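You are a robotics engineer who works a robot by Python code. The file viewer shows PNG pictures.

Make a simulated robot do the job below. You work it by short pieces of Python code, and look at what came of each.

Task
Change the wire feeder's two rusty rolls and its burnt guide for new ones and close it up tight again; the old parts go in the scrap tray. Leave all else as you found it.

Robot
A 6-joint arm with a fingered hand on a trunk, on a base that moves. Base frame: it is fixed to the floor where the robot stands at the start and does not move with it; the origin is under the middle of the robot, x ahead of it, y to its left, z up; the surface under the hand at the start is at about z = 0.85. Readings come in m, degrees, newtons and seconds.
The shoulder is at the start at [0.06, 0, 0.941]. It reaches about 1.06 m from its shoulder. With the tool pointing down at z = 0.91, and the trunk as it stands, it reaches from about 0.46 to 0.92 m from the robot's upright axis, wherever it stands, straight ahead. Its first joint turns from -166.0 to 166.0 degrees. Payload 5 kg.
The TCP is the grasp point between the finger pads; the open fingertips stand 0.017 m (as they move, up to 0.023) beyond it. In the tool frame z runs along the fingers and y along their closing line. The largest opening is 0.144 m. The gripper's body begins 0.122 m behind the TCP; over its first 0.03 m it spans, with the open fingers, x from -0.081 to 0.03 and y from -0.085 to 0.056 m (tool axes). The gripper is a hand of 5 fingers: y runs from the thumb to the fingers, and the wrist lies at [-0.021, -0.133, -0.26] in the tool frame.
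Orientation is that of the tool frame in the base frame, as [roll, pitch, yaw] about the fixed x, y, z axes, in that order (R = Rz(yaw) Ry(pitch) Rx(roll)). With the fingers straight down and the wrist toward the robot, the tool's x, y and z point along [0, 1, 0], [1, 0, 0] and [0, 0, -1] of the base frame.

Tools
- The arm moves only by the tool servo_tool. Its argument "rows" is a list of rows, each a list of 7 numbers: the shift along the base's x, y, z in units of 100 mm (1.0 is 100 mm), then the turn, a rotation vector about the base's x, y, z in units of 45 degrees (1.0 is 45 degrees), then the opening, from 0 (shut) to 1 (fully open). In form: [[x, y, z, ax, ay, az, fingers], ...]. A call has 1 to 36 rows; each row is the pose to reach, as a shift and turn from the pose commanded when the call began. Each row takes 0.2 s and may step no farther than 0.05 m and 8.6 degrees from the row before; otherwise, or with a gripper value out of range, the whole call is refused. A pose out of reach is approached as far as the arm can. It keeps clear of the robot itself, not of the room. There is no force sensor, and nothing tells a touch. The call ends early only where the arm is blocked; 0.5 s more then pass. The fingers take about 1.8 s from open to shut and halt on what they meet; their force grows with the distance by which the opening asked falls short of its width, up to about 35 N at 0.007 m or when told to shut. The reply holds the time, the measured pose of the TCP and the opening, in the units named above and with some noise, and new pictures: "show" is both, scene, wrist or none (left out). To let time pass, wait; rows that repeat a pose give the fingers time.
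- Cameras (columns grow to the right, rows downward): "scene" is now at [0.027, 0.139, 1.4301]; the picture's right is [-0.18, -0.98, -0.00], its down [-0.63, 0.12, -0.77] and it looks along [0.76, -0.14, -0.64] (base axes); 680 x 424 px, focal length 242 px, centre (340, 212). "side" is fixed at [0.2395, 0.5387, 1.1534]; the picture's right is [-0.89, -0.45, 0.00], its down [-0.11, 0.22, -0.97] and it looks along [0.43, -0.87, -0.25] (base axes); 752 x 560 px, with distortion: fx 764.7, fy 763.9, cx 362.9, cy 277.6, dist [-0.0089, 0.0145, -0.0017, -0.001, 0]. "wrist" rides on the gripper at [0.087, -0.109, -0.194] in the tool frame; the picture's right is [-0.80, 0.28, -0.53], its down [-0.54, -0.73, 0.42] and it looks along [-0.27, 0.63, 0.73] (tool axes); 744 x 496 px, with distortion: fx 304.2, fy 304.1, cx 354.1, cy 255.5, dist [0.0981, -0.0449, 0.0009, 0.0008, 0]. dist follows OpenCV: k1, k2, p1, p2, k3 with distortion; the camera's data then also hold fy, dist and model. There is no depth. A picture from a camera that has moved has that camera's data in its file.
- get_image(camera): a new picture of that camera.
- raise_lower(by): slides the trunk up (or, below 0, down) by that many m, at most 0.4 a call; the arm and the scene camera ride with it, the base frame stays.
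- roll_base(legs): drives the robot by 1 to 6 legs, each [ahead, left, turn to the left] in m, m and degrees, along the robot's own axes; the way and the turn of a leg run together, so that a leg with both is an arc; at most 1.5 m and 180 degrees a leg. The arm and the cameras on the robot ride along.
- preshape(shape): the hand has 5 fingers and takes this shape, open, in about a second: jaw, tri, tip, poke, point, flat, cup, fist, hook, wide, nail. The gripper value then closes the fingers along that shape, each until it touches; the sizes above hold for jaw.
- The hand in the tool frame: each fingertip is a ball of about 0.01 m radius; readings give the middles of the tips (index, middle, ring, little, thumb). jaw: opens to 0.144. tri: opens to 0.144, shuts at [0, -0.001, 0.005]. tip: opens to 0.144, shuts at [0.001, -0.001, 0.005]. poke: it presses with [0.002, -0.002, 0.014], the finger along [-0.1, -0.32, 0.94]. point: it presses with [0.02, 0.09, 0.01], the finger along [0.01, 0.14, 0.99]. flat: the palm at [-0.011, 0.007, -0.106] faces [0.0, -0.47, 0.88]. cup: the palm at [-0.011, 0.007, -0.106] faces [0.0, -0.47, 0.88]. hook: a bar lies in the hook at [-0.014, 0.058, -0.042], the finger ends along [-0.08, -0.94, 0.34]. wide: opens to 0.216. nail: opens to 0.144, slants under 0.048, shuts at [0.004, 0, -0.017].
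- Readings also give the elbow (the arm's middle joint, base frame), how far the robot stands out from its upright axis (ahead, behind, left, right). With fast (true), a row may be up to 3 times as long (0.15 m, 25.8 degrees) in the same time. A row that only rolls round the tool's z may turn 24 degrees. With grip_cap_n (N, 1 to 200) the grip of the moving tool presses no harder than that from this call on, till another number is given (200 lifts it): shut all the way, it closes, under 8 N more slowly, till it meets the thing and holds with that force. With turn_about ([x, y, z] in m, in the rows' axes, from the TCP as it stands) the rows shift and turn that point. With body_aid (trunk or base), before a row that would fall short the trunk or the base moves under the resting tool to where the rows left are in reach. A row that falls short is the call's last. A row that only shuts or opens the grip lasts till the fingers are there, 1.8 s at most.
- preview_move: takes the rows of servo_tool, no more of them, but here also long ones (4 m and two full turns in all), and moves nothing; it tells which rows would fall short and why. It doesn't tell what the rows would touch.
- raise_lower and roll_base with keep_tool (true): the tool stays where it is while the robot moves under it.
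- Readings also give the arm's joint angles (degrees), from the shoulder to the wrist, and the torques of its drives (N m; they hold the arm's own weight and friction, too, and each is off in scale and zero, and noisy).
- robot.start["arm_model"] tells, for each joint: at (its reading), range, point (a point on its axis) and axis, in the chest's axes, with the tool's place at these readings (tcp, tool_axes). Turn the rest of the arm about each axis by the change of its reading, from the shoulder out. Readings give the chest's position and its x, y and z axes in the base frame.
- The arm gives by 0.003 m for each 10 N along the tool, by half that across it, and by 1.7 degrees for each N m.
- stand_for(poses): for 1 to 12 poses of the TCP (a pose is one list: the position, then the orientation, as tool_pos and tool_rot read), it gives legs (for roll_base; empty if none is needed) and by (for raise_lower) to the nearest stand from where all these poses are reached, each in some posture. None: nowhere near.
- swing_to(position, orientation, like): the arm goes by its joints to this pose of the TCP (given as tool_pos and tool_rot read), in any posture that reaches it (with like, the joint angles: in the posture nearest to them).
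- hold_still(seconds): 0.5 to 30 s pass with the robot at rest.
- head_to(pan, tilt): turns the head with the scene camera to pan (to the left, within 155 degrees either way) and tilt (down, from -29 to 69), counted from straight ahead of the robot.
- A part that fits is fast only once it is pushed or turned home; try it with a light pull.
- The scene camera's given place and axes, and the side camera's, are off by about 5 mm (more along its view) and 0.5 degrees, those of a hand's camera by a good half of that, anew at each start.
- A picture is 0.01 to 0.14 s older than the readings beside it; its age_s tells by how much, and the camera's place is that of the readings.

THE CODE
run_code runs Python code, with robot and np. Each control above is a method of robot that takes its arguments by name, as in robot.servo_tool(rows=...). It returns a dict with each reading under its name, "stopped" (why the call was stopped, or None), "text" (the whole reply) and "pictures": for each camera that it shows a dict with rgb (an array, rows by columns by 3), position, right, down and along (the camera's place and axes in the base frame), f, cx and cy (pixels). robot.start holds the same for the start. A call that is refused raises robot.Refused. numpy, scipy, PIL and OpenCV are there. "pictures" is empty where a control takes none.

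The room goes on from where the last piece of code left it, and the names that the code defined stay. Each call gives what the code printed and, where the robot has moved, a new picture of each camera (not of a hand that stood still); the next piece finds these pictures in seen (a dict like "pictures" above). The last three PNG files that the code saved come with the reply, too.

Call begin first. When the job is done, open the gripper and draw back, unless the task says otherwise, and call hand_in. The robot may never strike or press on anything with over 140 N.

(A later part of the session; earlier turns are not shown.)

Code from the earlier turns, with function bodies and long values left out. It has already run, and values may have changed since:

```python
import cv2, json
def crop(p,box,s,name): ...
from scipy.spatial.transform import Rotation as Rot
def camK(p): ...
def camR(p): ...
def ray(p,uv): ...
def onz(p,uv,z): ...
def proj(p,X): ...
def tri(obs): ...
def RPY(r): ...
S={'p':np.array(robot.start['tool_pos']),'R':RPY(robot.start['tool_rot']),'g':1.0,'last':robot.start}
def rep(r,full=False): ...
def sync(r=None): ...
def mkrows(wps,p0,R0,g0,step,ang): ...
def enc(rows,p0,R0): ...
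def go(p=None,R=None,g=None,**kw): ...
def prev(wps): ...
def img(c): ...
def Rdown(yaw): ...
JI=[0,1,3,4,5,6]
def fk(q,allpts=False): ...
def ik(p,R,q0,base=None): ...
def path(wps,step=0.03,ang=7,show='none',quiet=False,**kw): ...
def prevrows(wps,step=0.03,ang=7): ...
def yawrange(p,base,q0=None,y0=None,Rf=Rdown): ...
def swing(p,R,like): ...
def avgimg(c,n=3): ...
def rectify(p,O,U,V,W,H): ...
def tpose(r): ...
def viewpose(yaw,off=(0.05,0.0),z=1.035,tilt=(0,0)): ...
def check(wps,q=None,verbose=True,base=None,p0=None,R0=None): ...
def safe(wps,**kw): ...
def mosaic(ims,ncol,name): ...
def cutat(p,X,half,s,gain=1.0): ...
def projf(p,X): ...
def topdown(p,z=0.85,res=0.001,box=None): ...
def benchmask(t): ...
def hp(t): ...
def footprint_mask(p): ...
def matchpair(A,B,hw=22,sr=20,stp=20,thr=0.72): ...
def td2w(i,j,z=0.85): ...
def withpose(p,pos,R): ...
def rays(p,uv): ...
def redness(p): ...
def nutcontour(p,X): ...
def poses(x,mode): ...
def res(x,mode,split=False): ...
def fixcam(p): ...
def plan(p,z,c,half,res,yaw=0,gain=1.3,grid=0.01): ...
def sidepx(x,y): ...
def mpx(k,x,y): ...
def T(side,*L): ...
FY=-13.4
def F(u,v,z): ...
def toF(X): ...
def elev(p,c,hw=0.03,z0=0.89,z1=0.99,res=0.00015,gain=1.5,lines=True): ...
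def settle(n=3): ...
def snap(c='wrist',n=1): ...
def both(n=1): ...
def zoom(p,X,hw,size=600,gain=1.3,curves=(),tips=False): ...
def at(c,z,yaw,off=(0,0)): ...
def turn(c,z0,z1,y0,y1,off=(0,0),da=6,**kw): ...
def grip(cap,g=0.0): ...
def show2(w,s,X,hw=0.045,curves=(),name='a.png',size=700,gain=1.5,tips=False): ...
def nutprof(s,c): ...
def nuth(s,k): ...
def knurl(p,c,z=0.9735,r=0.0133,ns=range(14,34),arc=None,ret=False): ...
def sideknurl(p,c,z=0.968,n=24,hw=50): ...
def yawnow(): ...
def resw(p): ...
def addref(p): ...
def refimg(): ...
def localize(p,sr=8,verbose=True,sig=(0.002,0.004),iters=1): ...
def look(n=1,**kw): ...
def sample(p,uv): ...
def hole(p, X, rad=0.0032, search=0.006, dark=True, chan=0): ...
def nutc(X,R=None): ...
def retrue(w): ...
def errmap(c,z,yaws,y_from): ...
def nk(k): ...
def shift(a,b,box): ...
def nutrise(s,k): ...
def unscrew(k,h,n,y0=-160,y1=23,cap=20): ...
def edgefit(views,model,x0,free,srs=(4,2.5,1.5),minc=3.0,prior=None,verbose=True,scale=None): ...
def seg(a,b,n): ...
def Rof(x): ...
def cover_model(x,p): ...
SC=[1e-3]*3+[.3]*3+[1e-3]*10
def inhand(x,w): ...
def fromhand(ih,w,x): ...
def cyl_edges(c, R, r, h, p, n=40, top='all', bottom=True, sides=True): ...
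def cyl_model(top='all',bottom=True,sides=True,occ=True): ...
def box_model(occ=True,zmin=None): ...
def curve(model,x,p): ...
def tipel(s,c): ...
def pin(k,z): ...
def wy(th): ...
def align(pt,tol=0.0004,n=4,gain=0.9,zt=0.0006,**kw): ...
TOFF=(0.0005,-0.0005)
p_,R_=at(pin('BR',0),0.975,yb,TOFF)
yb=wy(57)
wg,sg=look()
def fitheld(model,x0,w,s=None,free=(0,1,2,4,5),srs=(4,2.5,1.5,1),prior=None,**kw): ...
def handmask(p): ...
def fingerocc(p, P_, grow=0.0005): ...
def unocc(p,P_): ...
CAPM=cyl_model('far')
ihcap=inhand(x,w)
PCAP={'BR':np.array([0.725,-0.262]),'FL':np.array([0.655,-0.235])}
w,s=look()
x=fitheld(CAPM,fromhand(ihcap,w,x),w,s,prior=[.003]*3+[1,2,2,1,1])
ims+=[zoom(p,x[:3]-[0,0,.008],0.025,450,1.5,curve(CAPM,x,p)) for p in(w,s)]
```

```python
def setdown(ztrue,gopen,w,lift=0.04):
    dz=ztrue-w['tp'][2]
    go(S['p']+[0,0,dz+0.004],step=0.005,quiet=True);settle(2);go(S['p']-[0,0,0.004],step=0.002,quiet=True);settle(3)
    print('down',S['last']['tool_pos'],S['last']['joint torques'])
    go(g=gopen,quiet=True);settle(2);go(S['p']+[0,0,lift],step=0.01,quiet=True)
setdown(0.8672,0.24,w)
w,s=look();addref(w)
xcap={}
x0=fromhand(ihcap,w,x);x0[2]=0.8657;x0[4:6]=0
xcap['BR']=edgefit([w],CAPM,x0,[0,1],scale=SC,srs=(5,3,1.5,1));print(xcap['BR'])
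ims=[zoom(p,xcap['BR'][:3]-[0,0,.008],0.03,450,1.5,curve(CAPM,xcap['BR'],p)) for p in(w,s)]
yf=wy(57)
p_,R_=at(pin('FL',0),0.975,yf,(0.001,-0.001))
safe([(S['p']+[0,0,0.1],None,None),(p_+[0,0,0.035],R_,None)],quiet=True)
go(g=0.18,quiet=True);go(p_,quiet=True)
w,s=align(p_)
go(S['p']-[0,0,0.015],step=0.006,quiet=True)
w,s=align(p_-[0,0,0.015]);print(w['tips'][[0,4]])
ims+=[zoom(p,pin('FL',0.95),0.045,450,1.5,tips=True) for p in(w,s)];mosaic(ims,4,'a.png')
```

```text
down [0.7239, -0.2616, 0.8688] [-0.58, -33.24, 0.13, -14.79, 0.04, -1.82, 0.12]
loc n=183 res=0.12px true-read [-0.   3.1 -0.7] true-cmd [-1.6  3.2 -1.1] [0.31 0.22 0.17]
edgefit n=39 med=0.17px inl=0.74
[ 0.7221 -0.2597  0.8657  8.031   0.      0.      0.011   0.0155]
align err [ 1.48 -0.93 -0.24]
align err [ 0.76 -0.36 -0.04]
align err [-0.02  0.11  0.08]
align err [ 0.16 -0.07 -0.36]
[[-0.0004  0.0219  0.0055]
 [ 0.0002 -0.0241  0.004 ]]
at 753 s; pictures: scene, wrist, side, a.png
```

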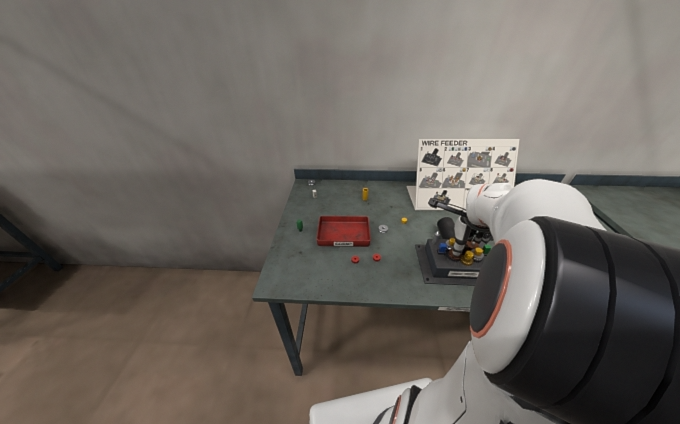

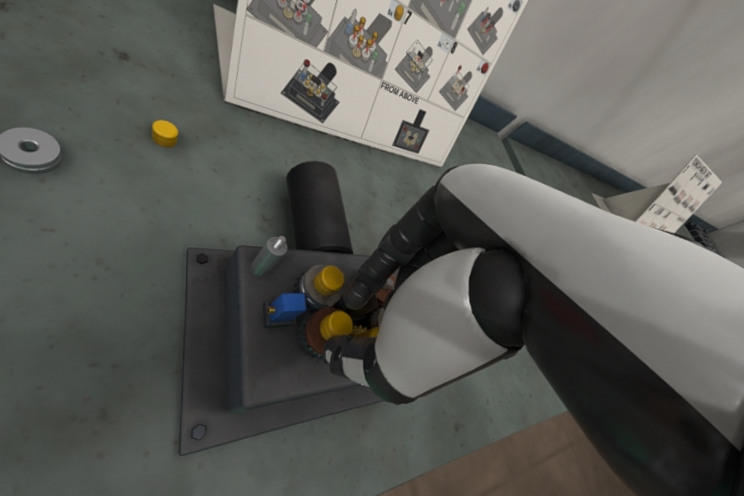

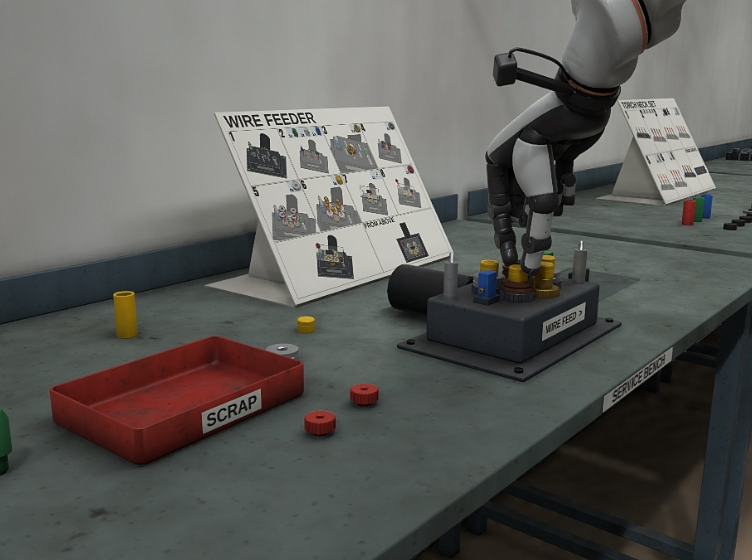

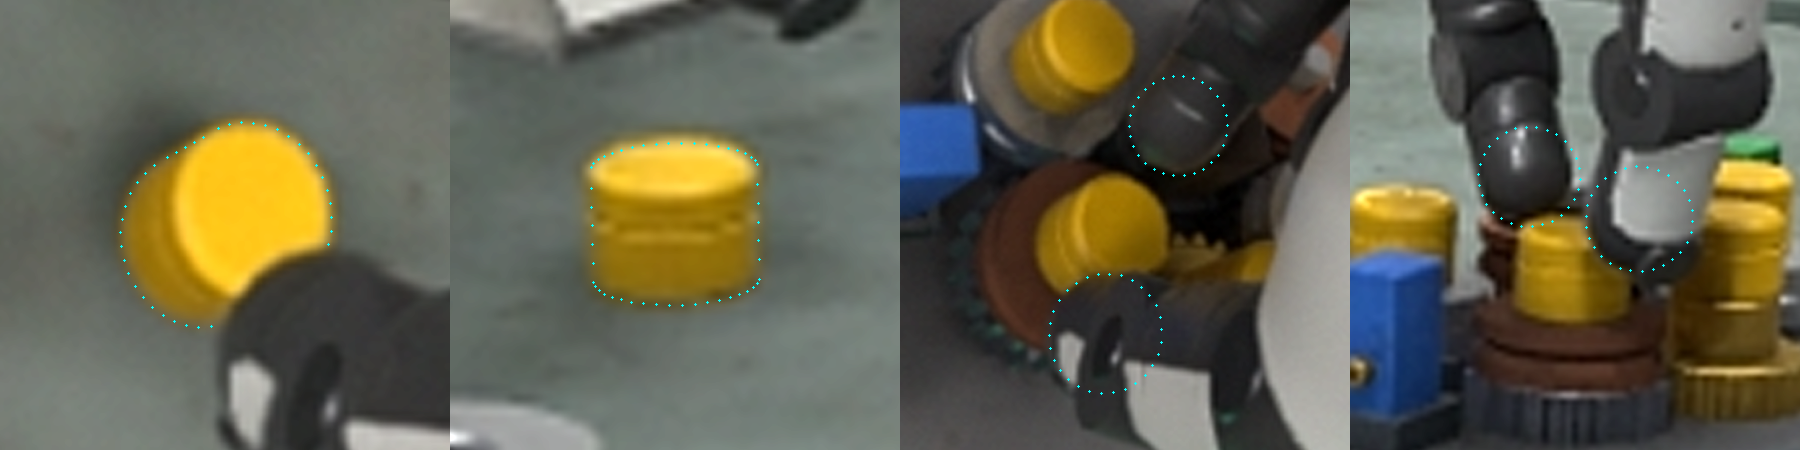

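```python
go(S['p']-[0,0,0.012],step=0.003,quiet=True)
w,s=look();print(toF(w['tp']),S['last']['joint torques'])
grip(200)
for dz in(0.002,0.002,0.003,0.004,0.007):
    go(S['p']+[0,0,dz],step=0.002,quiet=True);r=settle(2);print(r['tool_pos'],r['grip_width'],r['joint torques'])
w,s=look(2)
x=fitheld(CAPM,[*pin('FL',0.966),FY,0,0,0.011,0.0155],w,s,prior=[.003]*3+[1,2,2,1,1]);print(x,inhand(x,w)[0]);ihcap=inhand(x,w)
ims=[zoom(p,x[:3]-[0,0,.008],0.03,450,1.5,curve(CAPM,x,p)) for p in(w,s)]
assert S['last']['grip_width']>0.01
safe([(S['p']+[0,0,0.05],None,None),(*at(PCAP['FL'],1.0,-25),None),(*at(PCAP['FL'],0.885,-25),None)])
w,s=look();setdown(0.8672,0.24,w)
x0=fromhand(ihcap,w,x);x0[2]=0.8657;x0[4:6]=0
w,s=look();addref(w)
xcap['FL']=edgefit([w],CAPM,x0,[0,1],scale=SC,srs=(5,3,1.5,1));print(xcap['FL'])
ims+=[zoom(p,xcap['FL'][:3]-[0,0,.008],0.03,450,1.5,curve(CAPM,xcap['FL'],p)) for p in(w,s)];mosaic(ims,4,'a.png')
```

```text
loc n=120 res=0.11px true-read [ 0.   0.4 -1. ] true-cmd [-1.5  0.6  0.5] [0.25 0.02 0.2 ]
[-0.0323 -0.0187  0.9483] [-0.69, -18.94, 0.02, -14.96, -0.17, -1.81, 0.19]
grip w 0.0126 tips [0.0007, 0.0149, 0.0062] [-0.0121, -0.0041, -0.0834] [-0.0004, -0.0201, 0.0035]
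[0.4682, -0.3218, 0.9494] 0.0123 [-0.71, -20.52, 0.23, -17.3, -0.1, -2.49, 0.2]
[0.4687, -0.3205, 0.9495] 0.0122 [-0.95, -22.61, 0.15, -19.15, -0.14, -3.0, 0.34]
[0.4683, -0.3227, 0.9551] 0.0124 [-0.83, -17.85, 0.12, -15.41, -0.08, -1.9, 0.15]
[0.4688, -0.3213, 0.9596] 0.0124 [-0.57, -18.11, -0.02, -15.04, -0.18, -1.82, 0.12]
[0.469, -0.3206, 0.966] 0.0124 [-0.52, -18.21, -0.21, -15.55, -0.15, -1.8, 0.09]
loc n=145 res=0.11px true-read [-0.1 -0.5 -0.5] true-cmd [-1.1  1.1 -0.3] [0.24 0.05 0.2 ]
edgefit n=52 med=0.15px inl=0.90
[  0.4704  -0.3195   0.9646 -13.4      2.1653   5.0511   0.011    0.0155] [ 0.0022 -0.0002  0.0009]
t=769.6 pos=[0.6547, -0.2348, 0.8833] rot=[179.9, -0.1, 64.9] w=0.0123 stop=None J=[23.2, 19.1, 0.0, 108.1, -8.4, 18.3, 0.6]
loc n=138 res=0.07px true-read [-1.7  1.5  0.6] true-cmd [-2.   1.8 -1.2] [ 0.08 -0.04 -0.05]
down [0.6541, -0.235, 0.8703] [-0.51, -28.4, -0.06, -14.04, 0.06, -1.84, 0.13]
loc n=168 res=0.07px true-read [-1.7  2.1 -0.4] true-cmd [-1.9  2.3 -0.1] [ 0.11 -0.02 -0.02]
edgefit n=39 med=0.27px inl=0.74
[ 0.6517 -0.2323  0.8657  7.7452  0.      0.      0.011   0.0155]
at 777 s; pictures: scene, wrist, side, a.png
```

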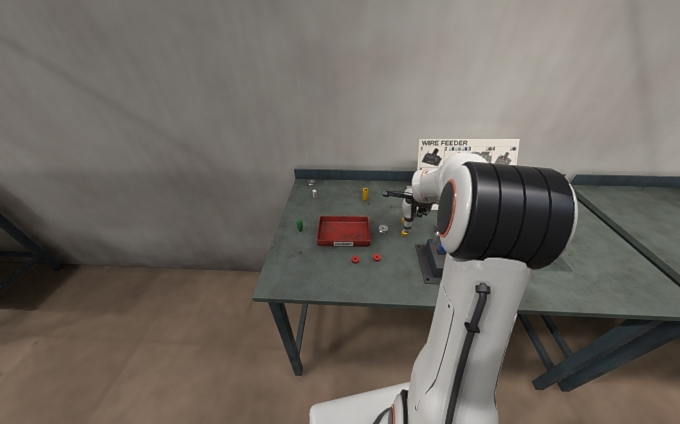

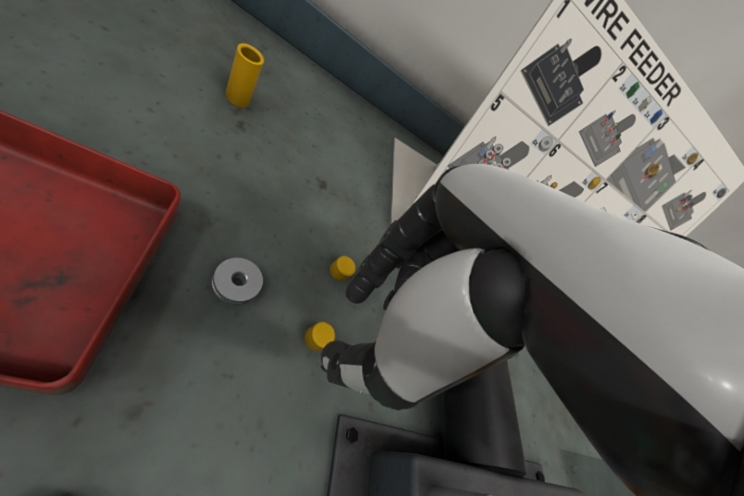

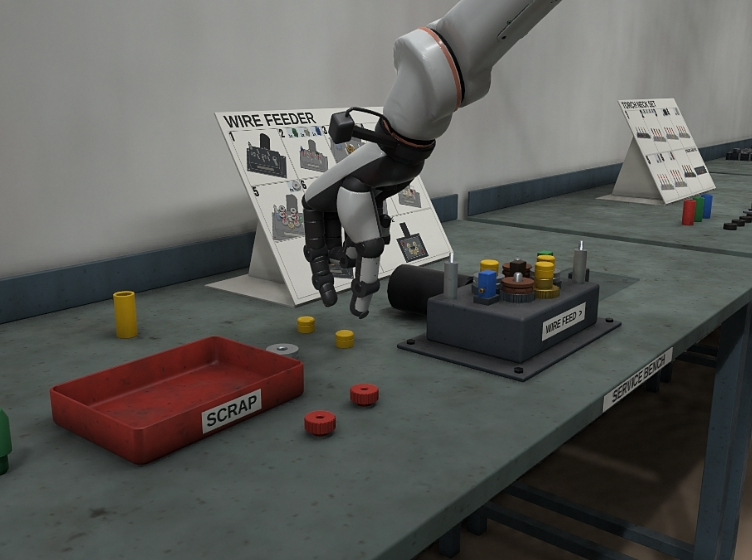

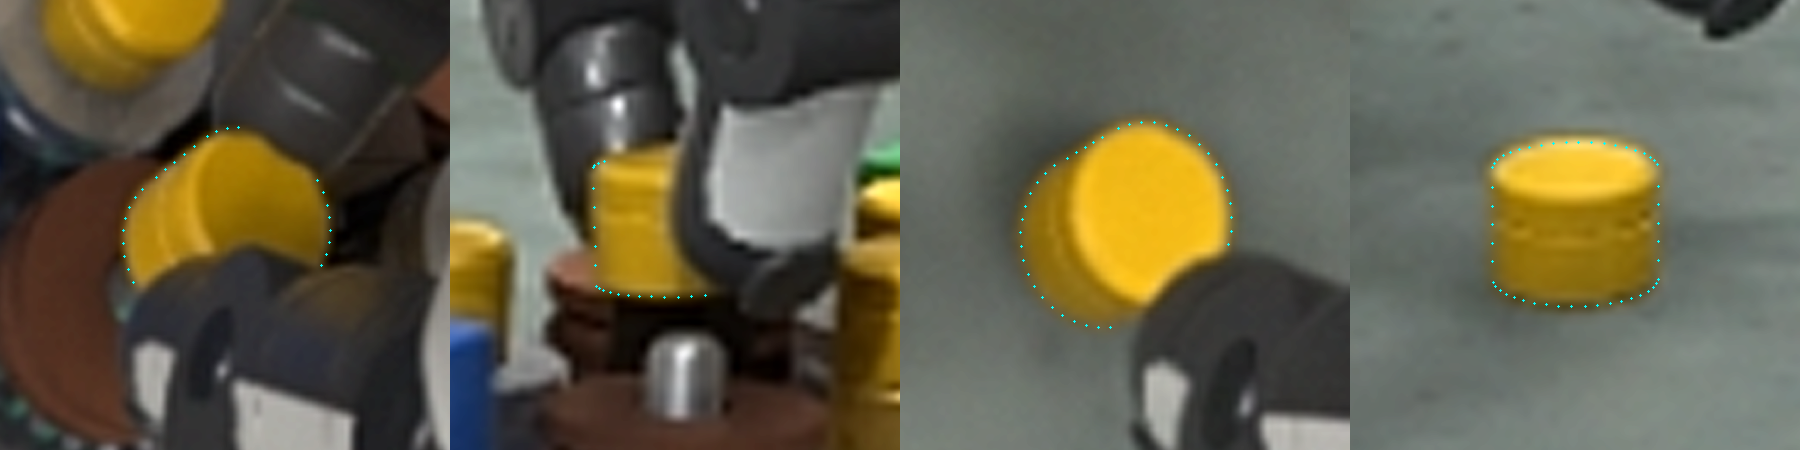

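```python
yg=wy(3)
p_,R_=at(F(0,0,0),0.975,yg,(0.0003,-0.0007))
safe([(S['p']+[0,0,0.1],None,None),(p_+[0,0,0.035],Rdown(-60),None),(p_+[0,0,0.03],R_,None)],quiet=True)
go(g=0.155,quiet=True);go(p_,quiet=True)
w,s=align(p_)
go(S['p']-[0,0,0.015],step=0.006,quiet=True)
w,s=align(p_-[0,0,0.015]);print(w['tips'][[0,4]],w['w'])
for i in(0,4):print(toF(w['tp']+w['tR'].apply(w['tips'][i])))
show2(w,s,F(0,0,0.95),0.045,tips=True)
```

```text
align err [ 0.44  0.14 -0.31]
align err [ 0.44  0.11 -0.27]
align err [-0.46 -0.44  0.58]
align err [ 0.17 -0.33 -0.5 ]
align err [-0.06 -0.4  -0.44]
[[ 0.0017  0.0204  0.0063]
 [ 0.0004 -0.0228  0.0037]] 0.0224
[0.0206 0.0025 0.9541]
[-0.0225 -0.0012  0.9568]
at 787 s; pictures: scene, wrist, side, a.png
```

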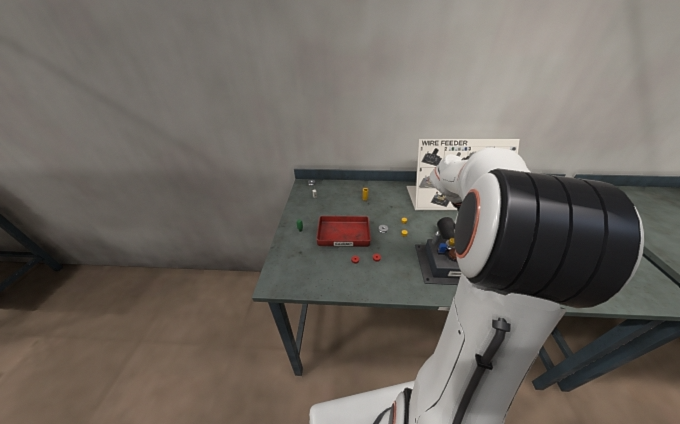

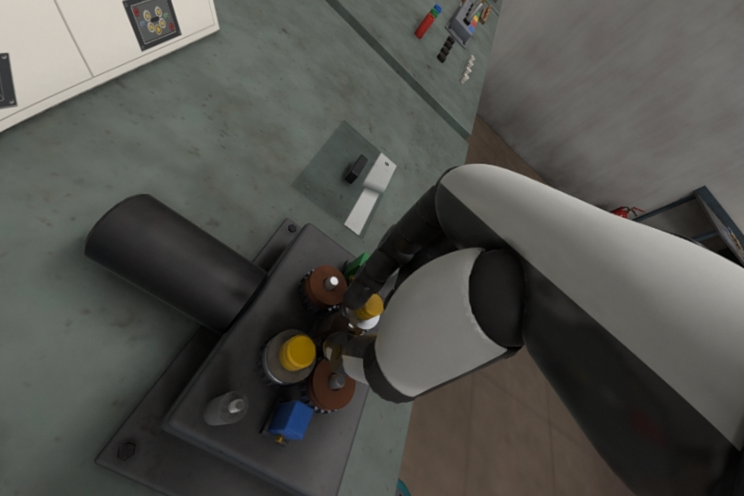

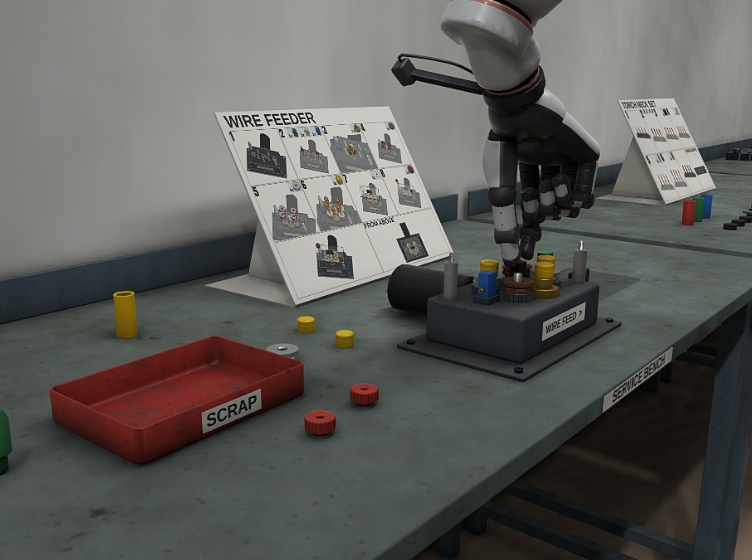

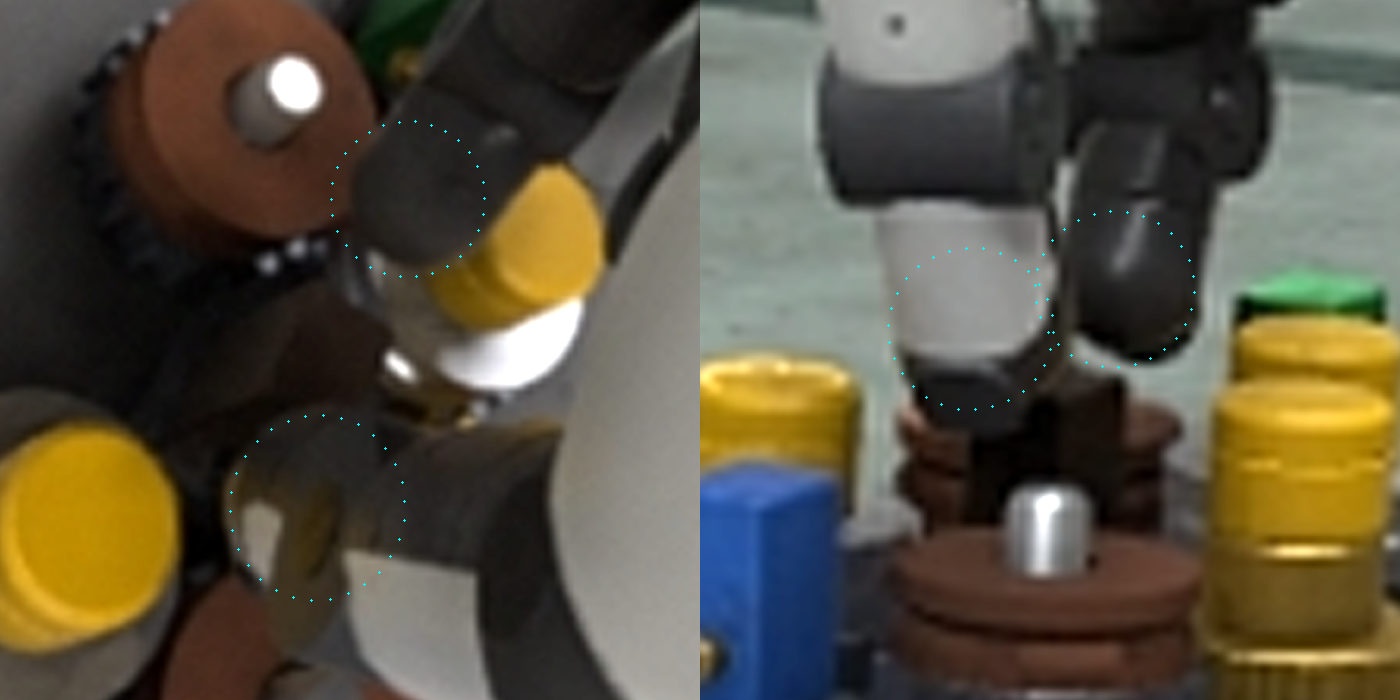

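```python
def jac(q):
    q=np.array(q,float);p0=fk(q)[0];J=[]
    for j in JI:
        d=q.copy();d[j]+=0.01;J.append((fk(d)[0]-p0)/np.radians(0.01))
    Rb=Rot.from_euler('z',S['last']['robot x, y, heading'][2],degrees=True).as_matrix()
    return np.array(J)@Rb.T
def tq(n=3):
    return np.mean([np.array(settle(1)['joint torques'])[JI] for i in range(n)],0)
TW=np.array([.4,.5,.3,.08,.08,.04])
def force(t0,n=2):
    t=tq(n);J=jac(S['last']['joint angles']);return -np.linalg.lstsq(J/TW[:,None],(t-t0)/TW,rcond=None)[0].round(1)   # force on the hand
t0=tq()
for dz in(0.005,0.004,0.002,0.001,0.001):
    go(S['p']-[0,0,dz],step=0.003,quiet=True);print(S['p'][2].round(4),force(t0))
w,s=look();print(toF(w['tp']))
grip(200);print(force(t0));wg,sg=look()
for dz in(0.002,0.002,0.002,0.003,0.005):
    go(S['p']+[0,0,dz],step=0.002,quiet=True);print(force(t0),S['last']['tool_pos'],S['last']['grip_width'])
w,s=look(2)
mosaic([zoom(p,F(0,0,0.945),0.04,450,2.0) for p in(wg,sg,w,s)],4,'a.png')
```

```text
0.955 [ 0.2 -0.3 -0.4]
0.951 [ 0.2 -0.   0. ]
0.949 [ 0.2 -0.   0.3]
0.948 [0.2 0.  3. ]
0.947 [0.2 0.7 5.4]
loc n=205 res=0.06px true-read [ 1.5 -0.2 -0.1] true-cmd [-0.4  0.6  1.7] [-0.17 -0.05  0.15]
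[ 0.0003 -0.0004  0.9487]
grip w 0.012 tips [0.0013, 0.015, 0.005] [-0.0122, -0.0042, -0.0824] [0.0, -0.0168, 0.0041]
[0.1 0.3 3.1]
loc n=197 res=0.07px true-read [0.6 1.  0.7] true-cmd [-0.8  0.8  1. ] [0.03 0.01 0.11]
[ 0.2  0.3 -0.3] [0.478, -0.3587, 0.9477] 0.0119
[ 0.3  0.4 -0.1] [0.4779, -0.3567, 0.9511] 0.012
[-0.3  0.7  0.2] [0.4774, -0.3583, 0.9529] 0.012
[-0.1  0.4  0.4] [0.4772, -0.3592, 0.9557] 0.012
[-0.1 -0.  -0. ] [0.4781, -0.3578, 0.9606] 0.0119
loc n=207 res=0.07px true-read [0.4 0.2 0.3] true-cmd [-0.7  0.7 -0.1] [0.06 0.03 0.16]
at 805 s; pictures: scene, wrist, side, a.png
```

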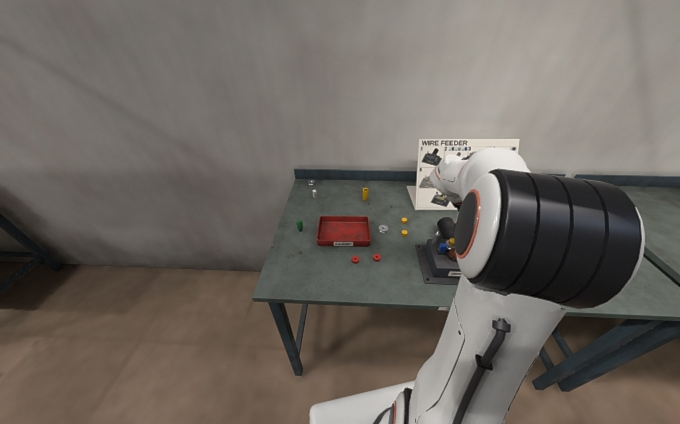

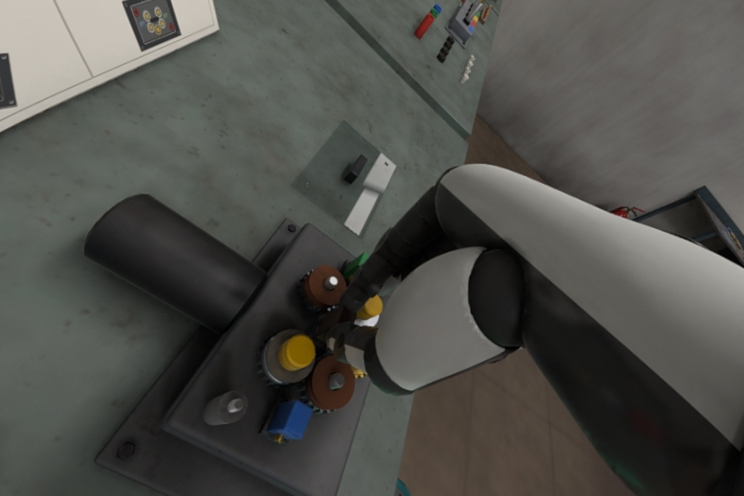

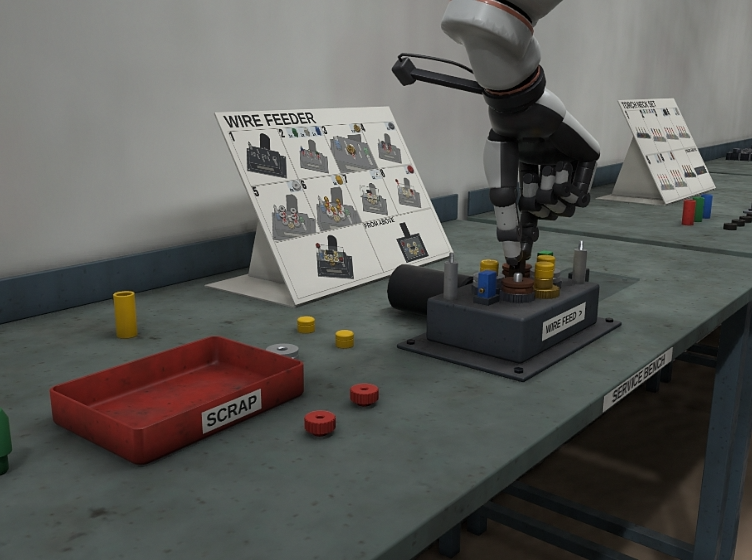

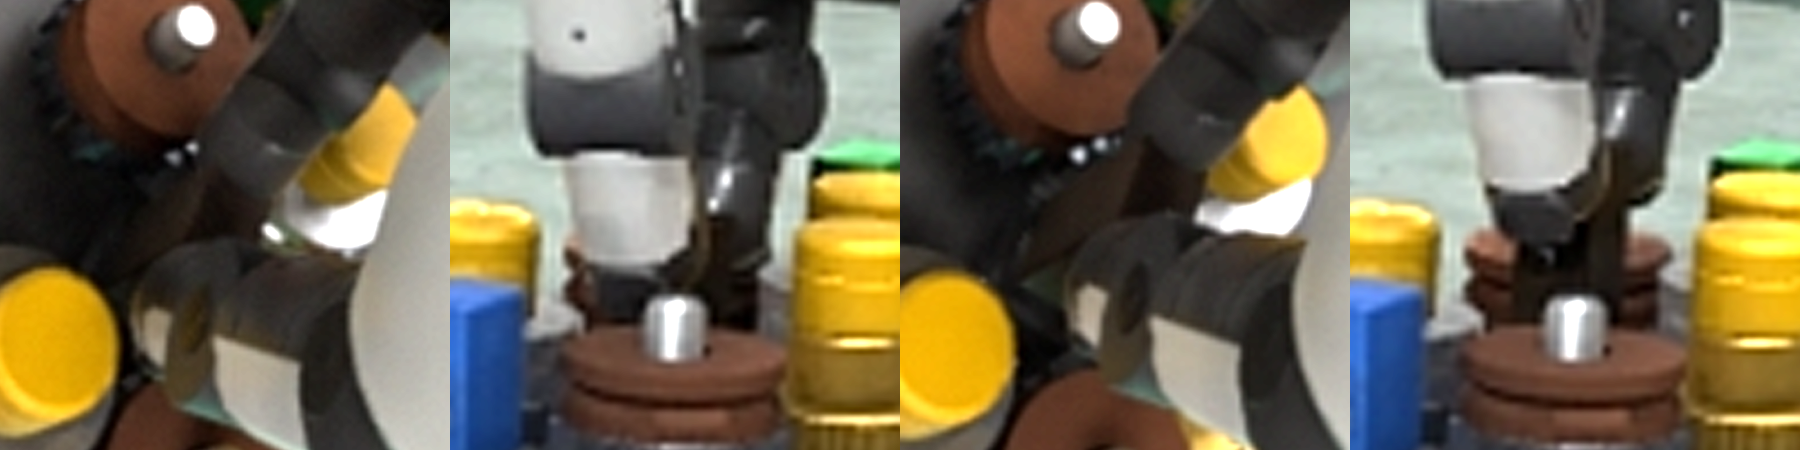

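```python
go(S['p']+[0,0,0.04],step=0.008,quiet=True)
w,s=look(2)
GM=box_model()
xg=fitheld(GM,[*F(0,0,w['tp'][2]-0.002),FY,0,0,0.0088,0.0068,0.036],w,s,free=(0,1,2,3,4,5,8),minc=2,prior=[.003]*3+[3,3,3,1,1,.003]);print(xg,inhand(xg,w)[0]);ihg=inhand(xg,w)
ims=[zoom(p,xg[:3]-[0,0,.015],0.035,450,2.0,curve(GM,xg,p)) for p in(w,s)]
safe([(S['p']+[0,0,0.02],Rdown(-60),None),(*at((0.66,-0.10),1.0,-20),None)],quiet=True)
w,s=look(2);wT=w
ims+=[cv2.resize(plan(w,0.88,(0.71,0),0.15,0.0005,0,grid=0.02),(450,450)),zoom(s,w['tp']-[0,0,0.015],0.035,450,2.0)];mosaic(ims,4,'a.png')
```

```text
loc n=213 res=0.06px true-read [1.9 2.  0.2] true-cmd [-1.2  0.  -0. ] [0.1  0.01 0.16]
edgefit n=85 med=0.15px inl=0.88
[ 0.4801 -0.3579  1.0001 -9.726   0.5567  0.6148  0.0088  0.0068  0.0362] [ 0.0021 -0.0007  0.0009]
loc n=279 res=0.07px true-read [-2.2  2.6 -0.1] true-cmd [-2.5  1.9 -0.5] [ 0.15  0.01 -0.03]
at 812 s; pictures: scene, wrist, side, a.png
```

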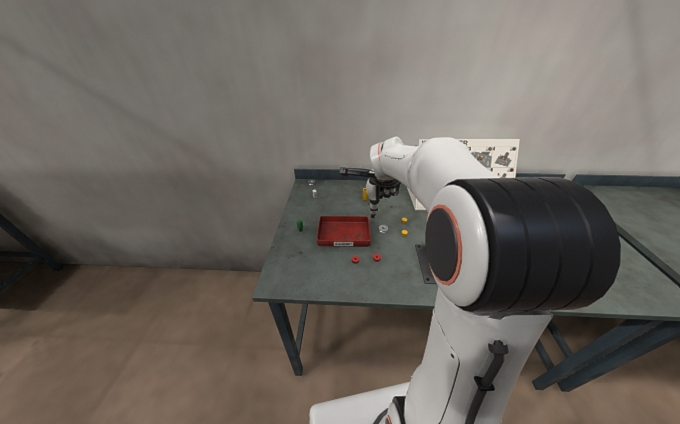

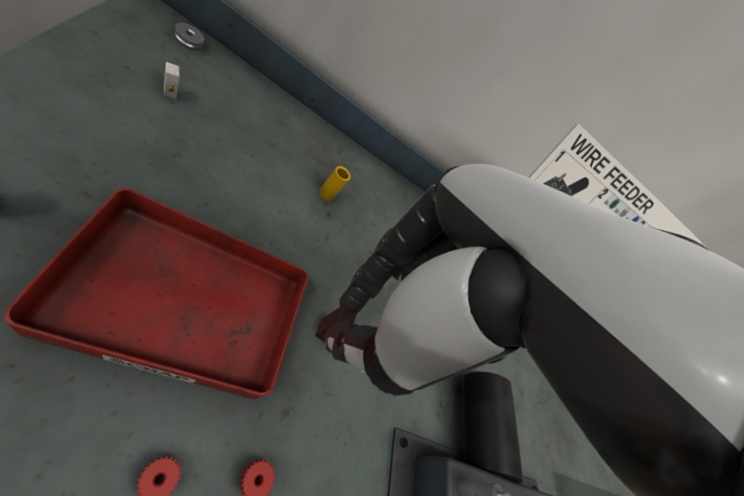

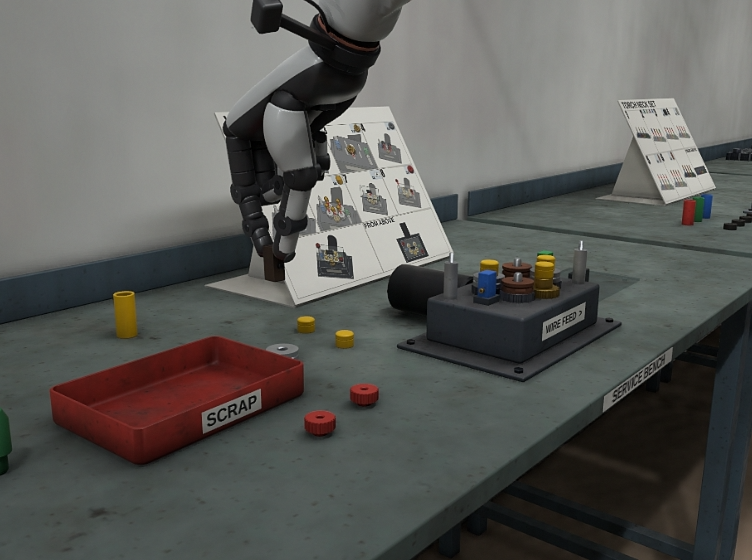

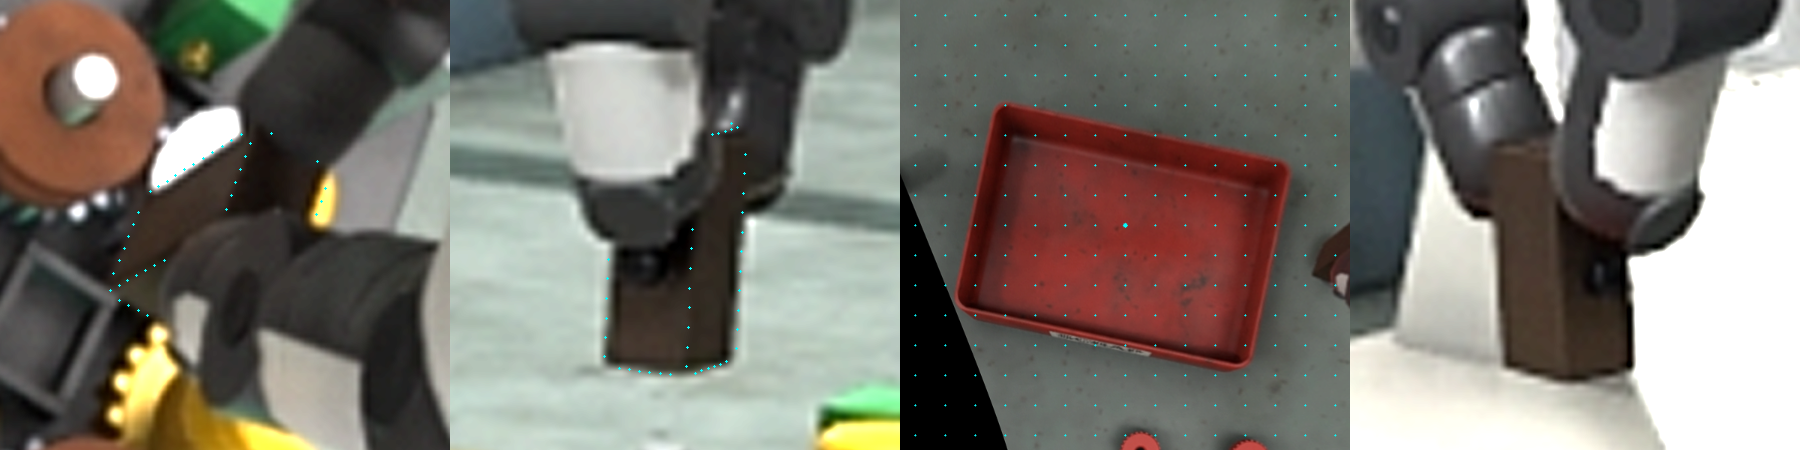

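```python
TRAY=np.array([0.703,0.001]);TU=np.array([np.sin(np.radians(-12)),-np.cos(np.radians(-12))])
def touchdown(maxd,stepz=0.001,thr=1.5,t0=None,verbose=True):
    t0=tq() if t0 is None else t0;d=0;log=[]
    while d<maxd-1e-6:
        go(S['p']-[0,0,stepz],step=0.004,quiet=True);d+=stepz;f=force(t0);log.append((round(d*1e3,1),f.tolist()))
        if f[2]>thr or np.hypot(f[0],f[1])>max(3*thr,6):break
    if verbose:print(log)
    return d,f
c=TRAY-0.062*TU
safe([(*at(c,1.0,-12),None),(*at(c,0.898,-12),None)],quiet=True);settle()
d,f=touchdown(0.014,0.001,1.2)
rep(S['last'])
go(g=0.22,quiet=True);settle(2);go(S['p']+[0,0,0.05],step=0.01,quiet=True);go(S['p']+[0,0,0.07],quiet=True)
```

```text
[(1.0, [0.3, 0.1, -0.1]), (2.0, [0.2, 0.0, -0.3]), (3.0, [0.4, -0.1, -0.4]), (4.0, [-0.1, -0.1, 0.2]), (5.0, [0.2, 0.1, 0.4]), (6.0, [-0.0, 0.1, 0.3]), (7.0, [0.1, 0.3, 2.5])]
t=823.8 pos=[0.7146, 0.0625, 0.8936] rot=[-179.8, -0.1, 78.3] w=0.0121 stop=None J=[-7.3, 21.2, 0.0, 103.6, -36.7, 26.2, 37.0]
at 828 s; pictures: scene, wrist, side
```

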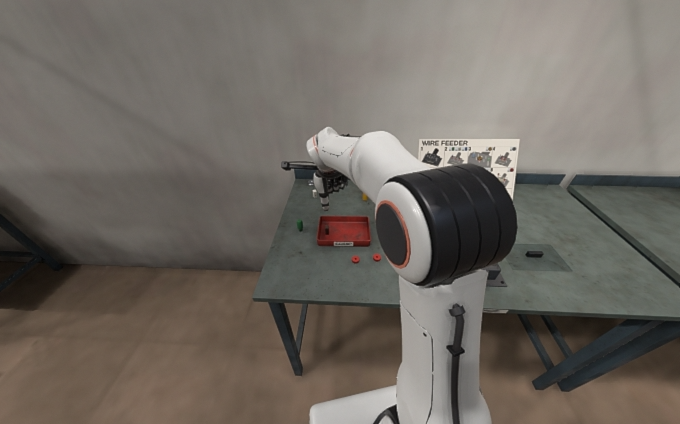

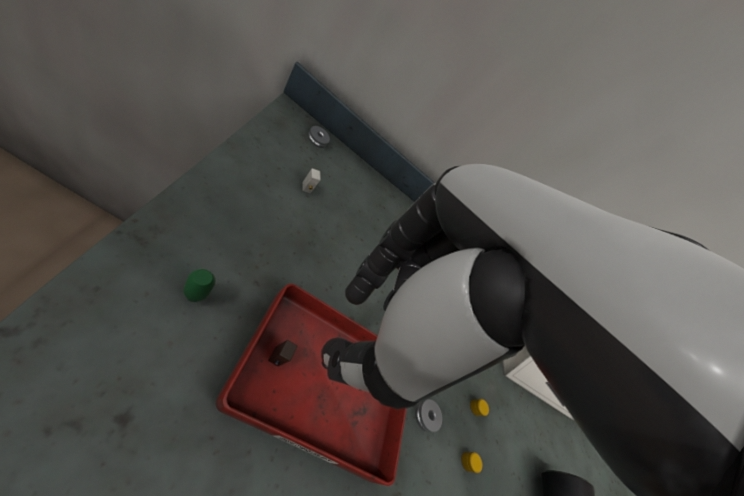

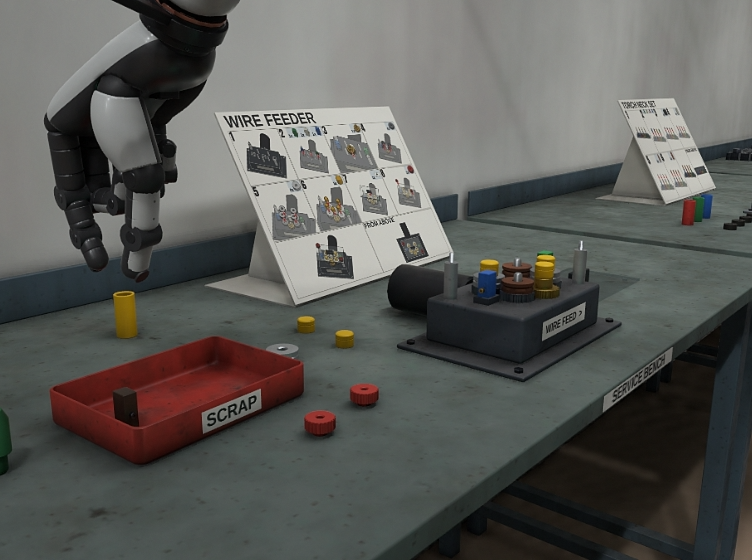

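```python
yr=wy(3)
p_,R_=at(pin('BR',0),0.975,yr,(0.0008,-0.0008))
safe([(*at((0.58,-0.2),1.02,-50),None),(p_+[0,0,0.035],R_,None)],quiet=True)
go(g=0.29,quiet=True);go(p_,quiet=True)
w,s=align(p_,n=2);wS1=w
go(S['p']-[0,0,0.022],step=0.006,quiet=True)
w,s=align(p_-[0,0,0.022],n=3);print(w['tips'][[0,4]],w['w'])
t0=tq()
for dz in(0.005,0.005,0.004):
    go(S['p']-[0,0,dz],step=0.003,quiet=True);f=force(t0);print(S['p'][2].round(4),f);assert abs(f).max()<4
d,f=touchdown(0.006,0.001,1.5,t0)
w,s=look();print(toF(w['tp']))
show2(w,s,pin('BR',0.93),0.05,tips=True)
```

```text
align err [-0.42 -0.6  -0.41]
align err [ 0.   -0.14  0.27]
align err [0.61 0.31 0.25]
align err [-0.34 -0.23  0.11]
align err [-0.08  0.02 -0.29]
[[ 0.0006  0.03    0.0059]
 [-0.0006 -0.0317  0.0042]] 0.0404
0.948 [ 0.4 -0.5 -0.6]
0.943 [ 0.1 -0.3 -0.2]
0.939 [ 0.2 -0.3 -0.3]
[(1.0, [0.2, -0.6, -0.7]), (2.0, [0.3, -0.5, -0.5]), (3.0, [0.3, -0.5, -0.5]), (4.0, [0.5, -0.7, -1.0]), (5.0, [0.5, -0.6, 0.1]), (6.0, [-0.5, -0.2, 3.0])]
loc n=186 res=0.08px true-read [ 0.8  1.8 -0.8] true-cmd [0.1 0.5 1.5] [0.21 0.21 0.05]
[0.035  0.0188 0.9345]
at 853 s; pictures: scene, wrist, side, a.png
```

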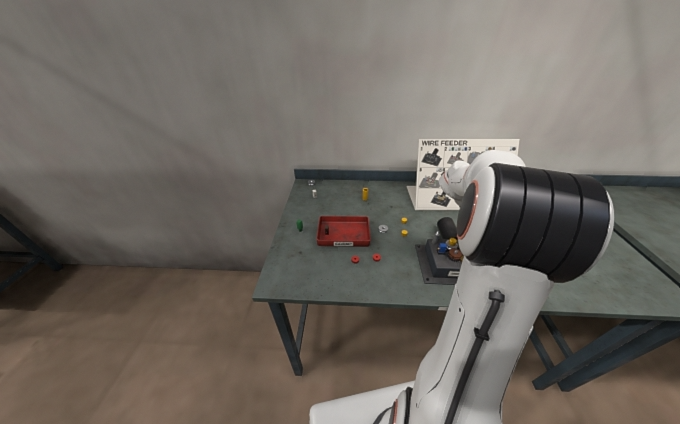

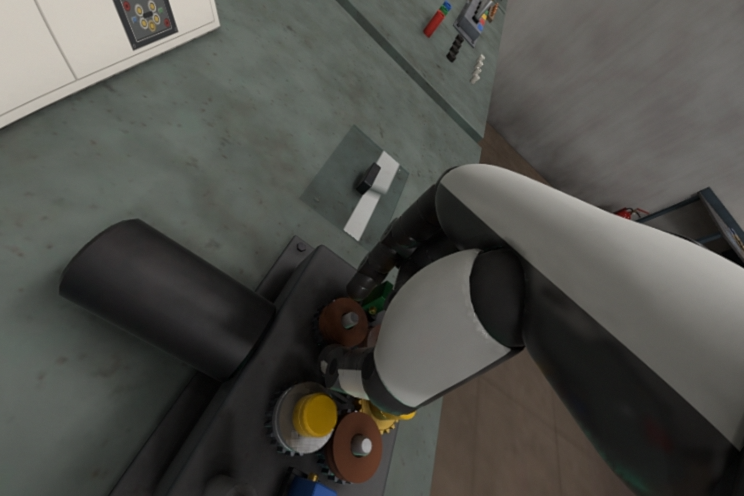

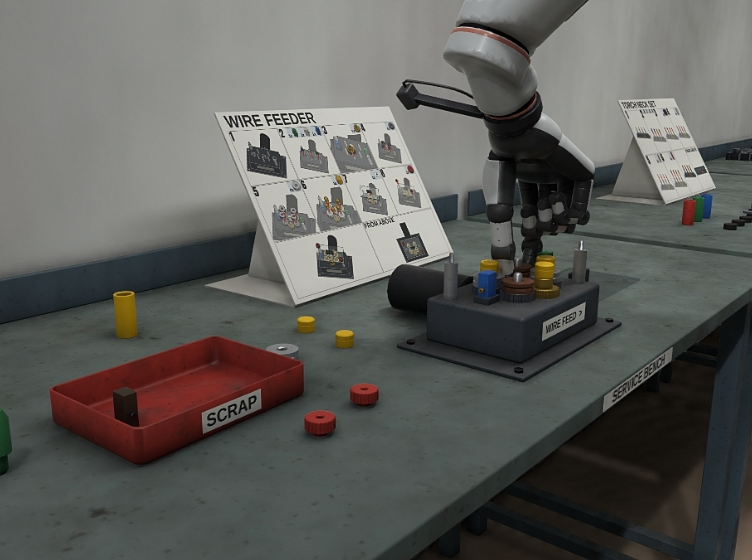

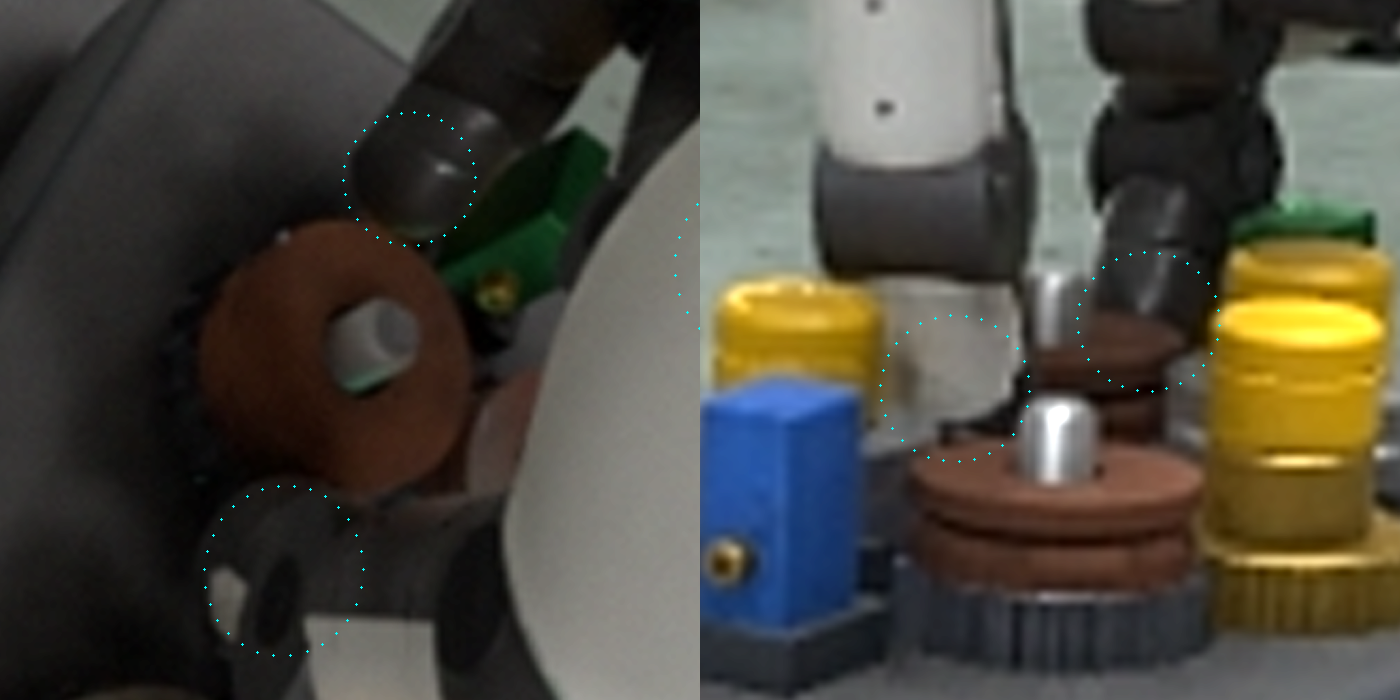

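```python
go(S['p']+[0,0,0.0005],quiet=True)
grip(14);print(force(t0));wg,sg=look()
for dz in(0.002,0.002,0.003,0.004,0.005,0.005,0.006):
    go(S['p']+[0,0,dz],step=0.002,quiet=True);f=force(t0);print(f,S['last']['tool_pos'],S['last']['grip_width'])
    if abs(f).max()>9:break
w,s=look(2)
mosaic([zoom(p,pin('BR',0.945),0.04,450,1.8) for p in(wg,sg,w,s)],4,'a.png')
```

```text
grip w 0.0307 tips [0.0002, 0.0242, 0.0058] [-0.0118, -0.0028, -0.0839] [-0.0003, -0.0273, 0.0034]
[ 0.5 -0.4  1.3]
loc n=187 res=0.07px true-read [ 0.8  1.7 -1. ] true-cmd [0.1 0.8 0.8] [ 0.18  0.22 -0.03]
[ 0.3 -0.4 -1.4] [0.4877, -0.3958, 0.9361] 0.0306
[ 0.3  0.  -0.8] [0.4879, -0.3973, 0.9367] 0.0306
[ 0.3 -0.  -0.7] [0.4881, -0.3965, 0.9403] 0.0305
[ 0.3 -0.  -0.8] [0.4879, -0.3952, 0.9445] 0.0305
[ 0.2  0.  -1.2] [0.4892, -0.3961, 0.9497] 0.0305
[-0.1  0.2 -0.7] [0.4875, -0.3967, 0.9548] 0.0305
[-0.   0.2 -0.7] [0.4876, -0.3951, 0.9601] 0.0311
loc n=192 res=0.06px true-read [ 1.7 -0.3  0. ] true-cmd [-0.   1.  -0.4] [-0.    0.23 -0.04]
at 867 s; pictures: scene, wrist, side, a.png
```

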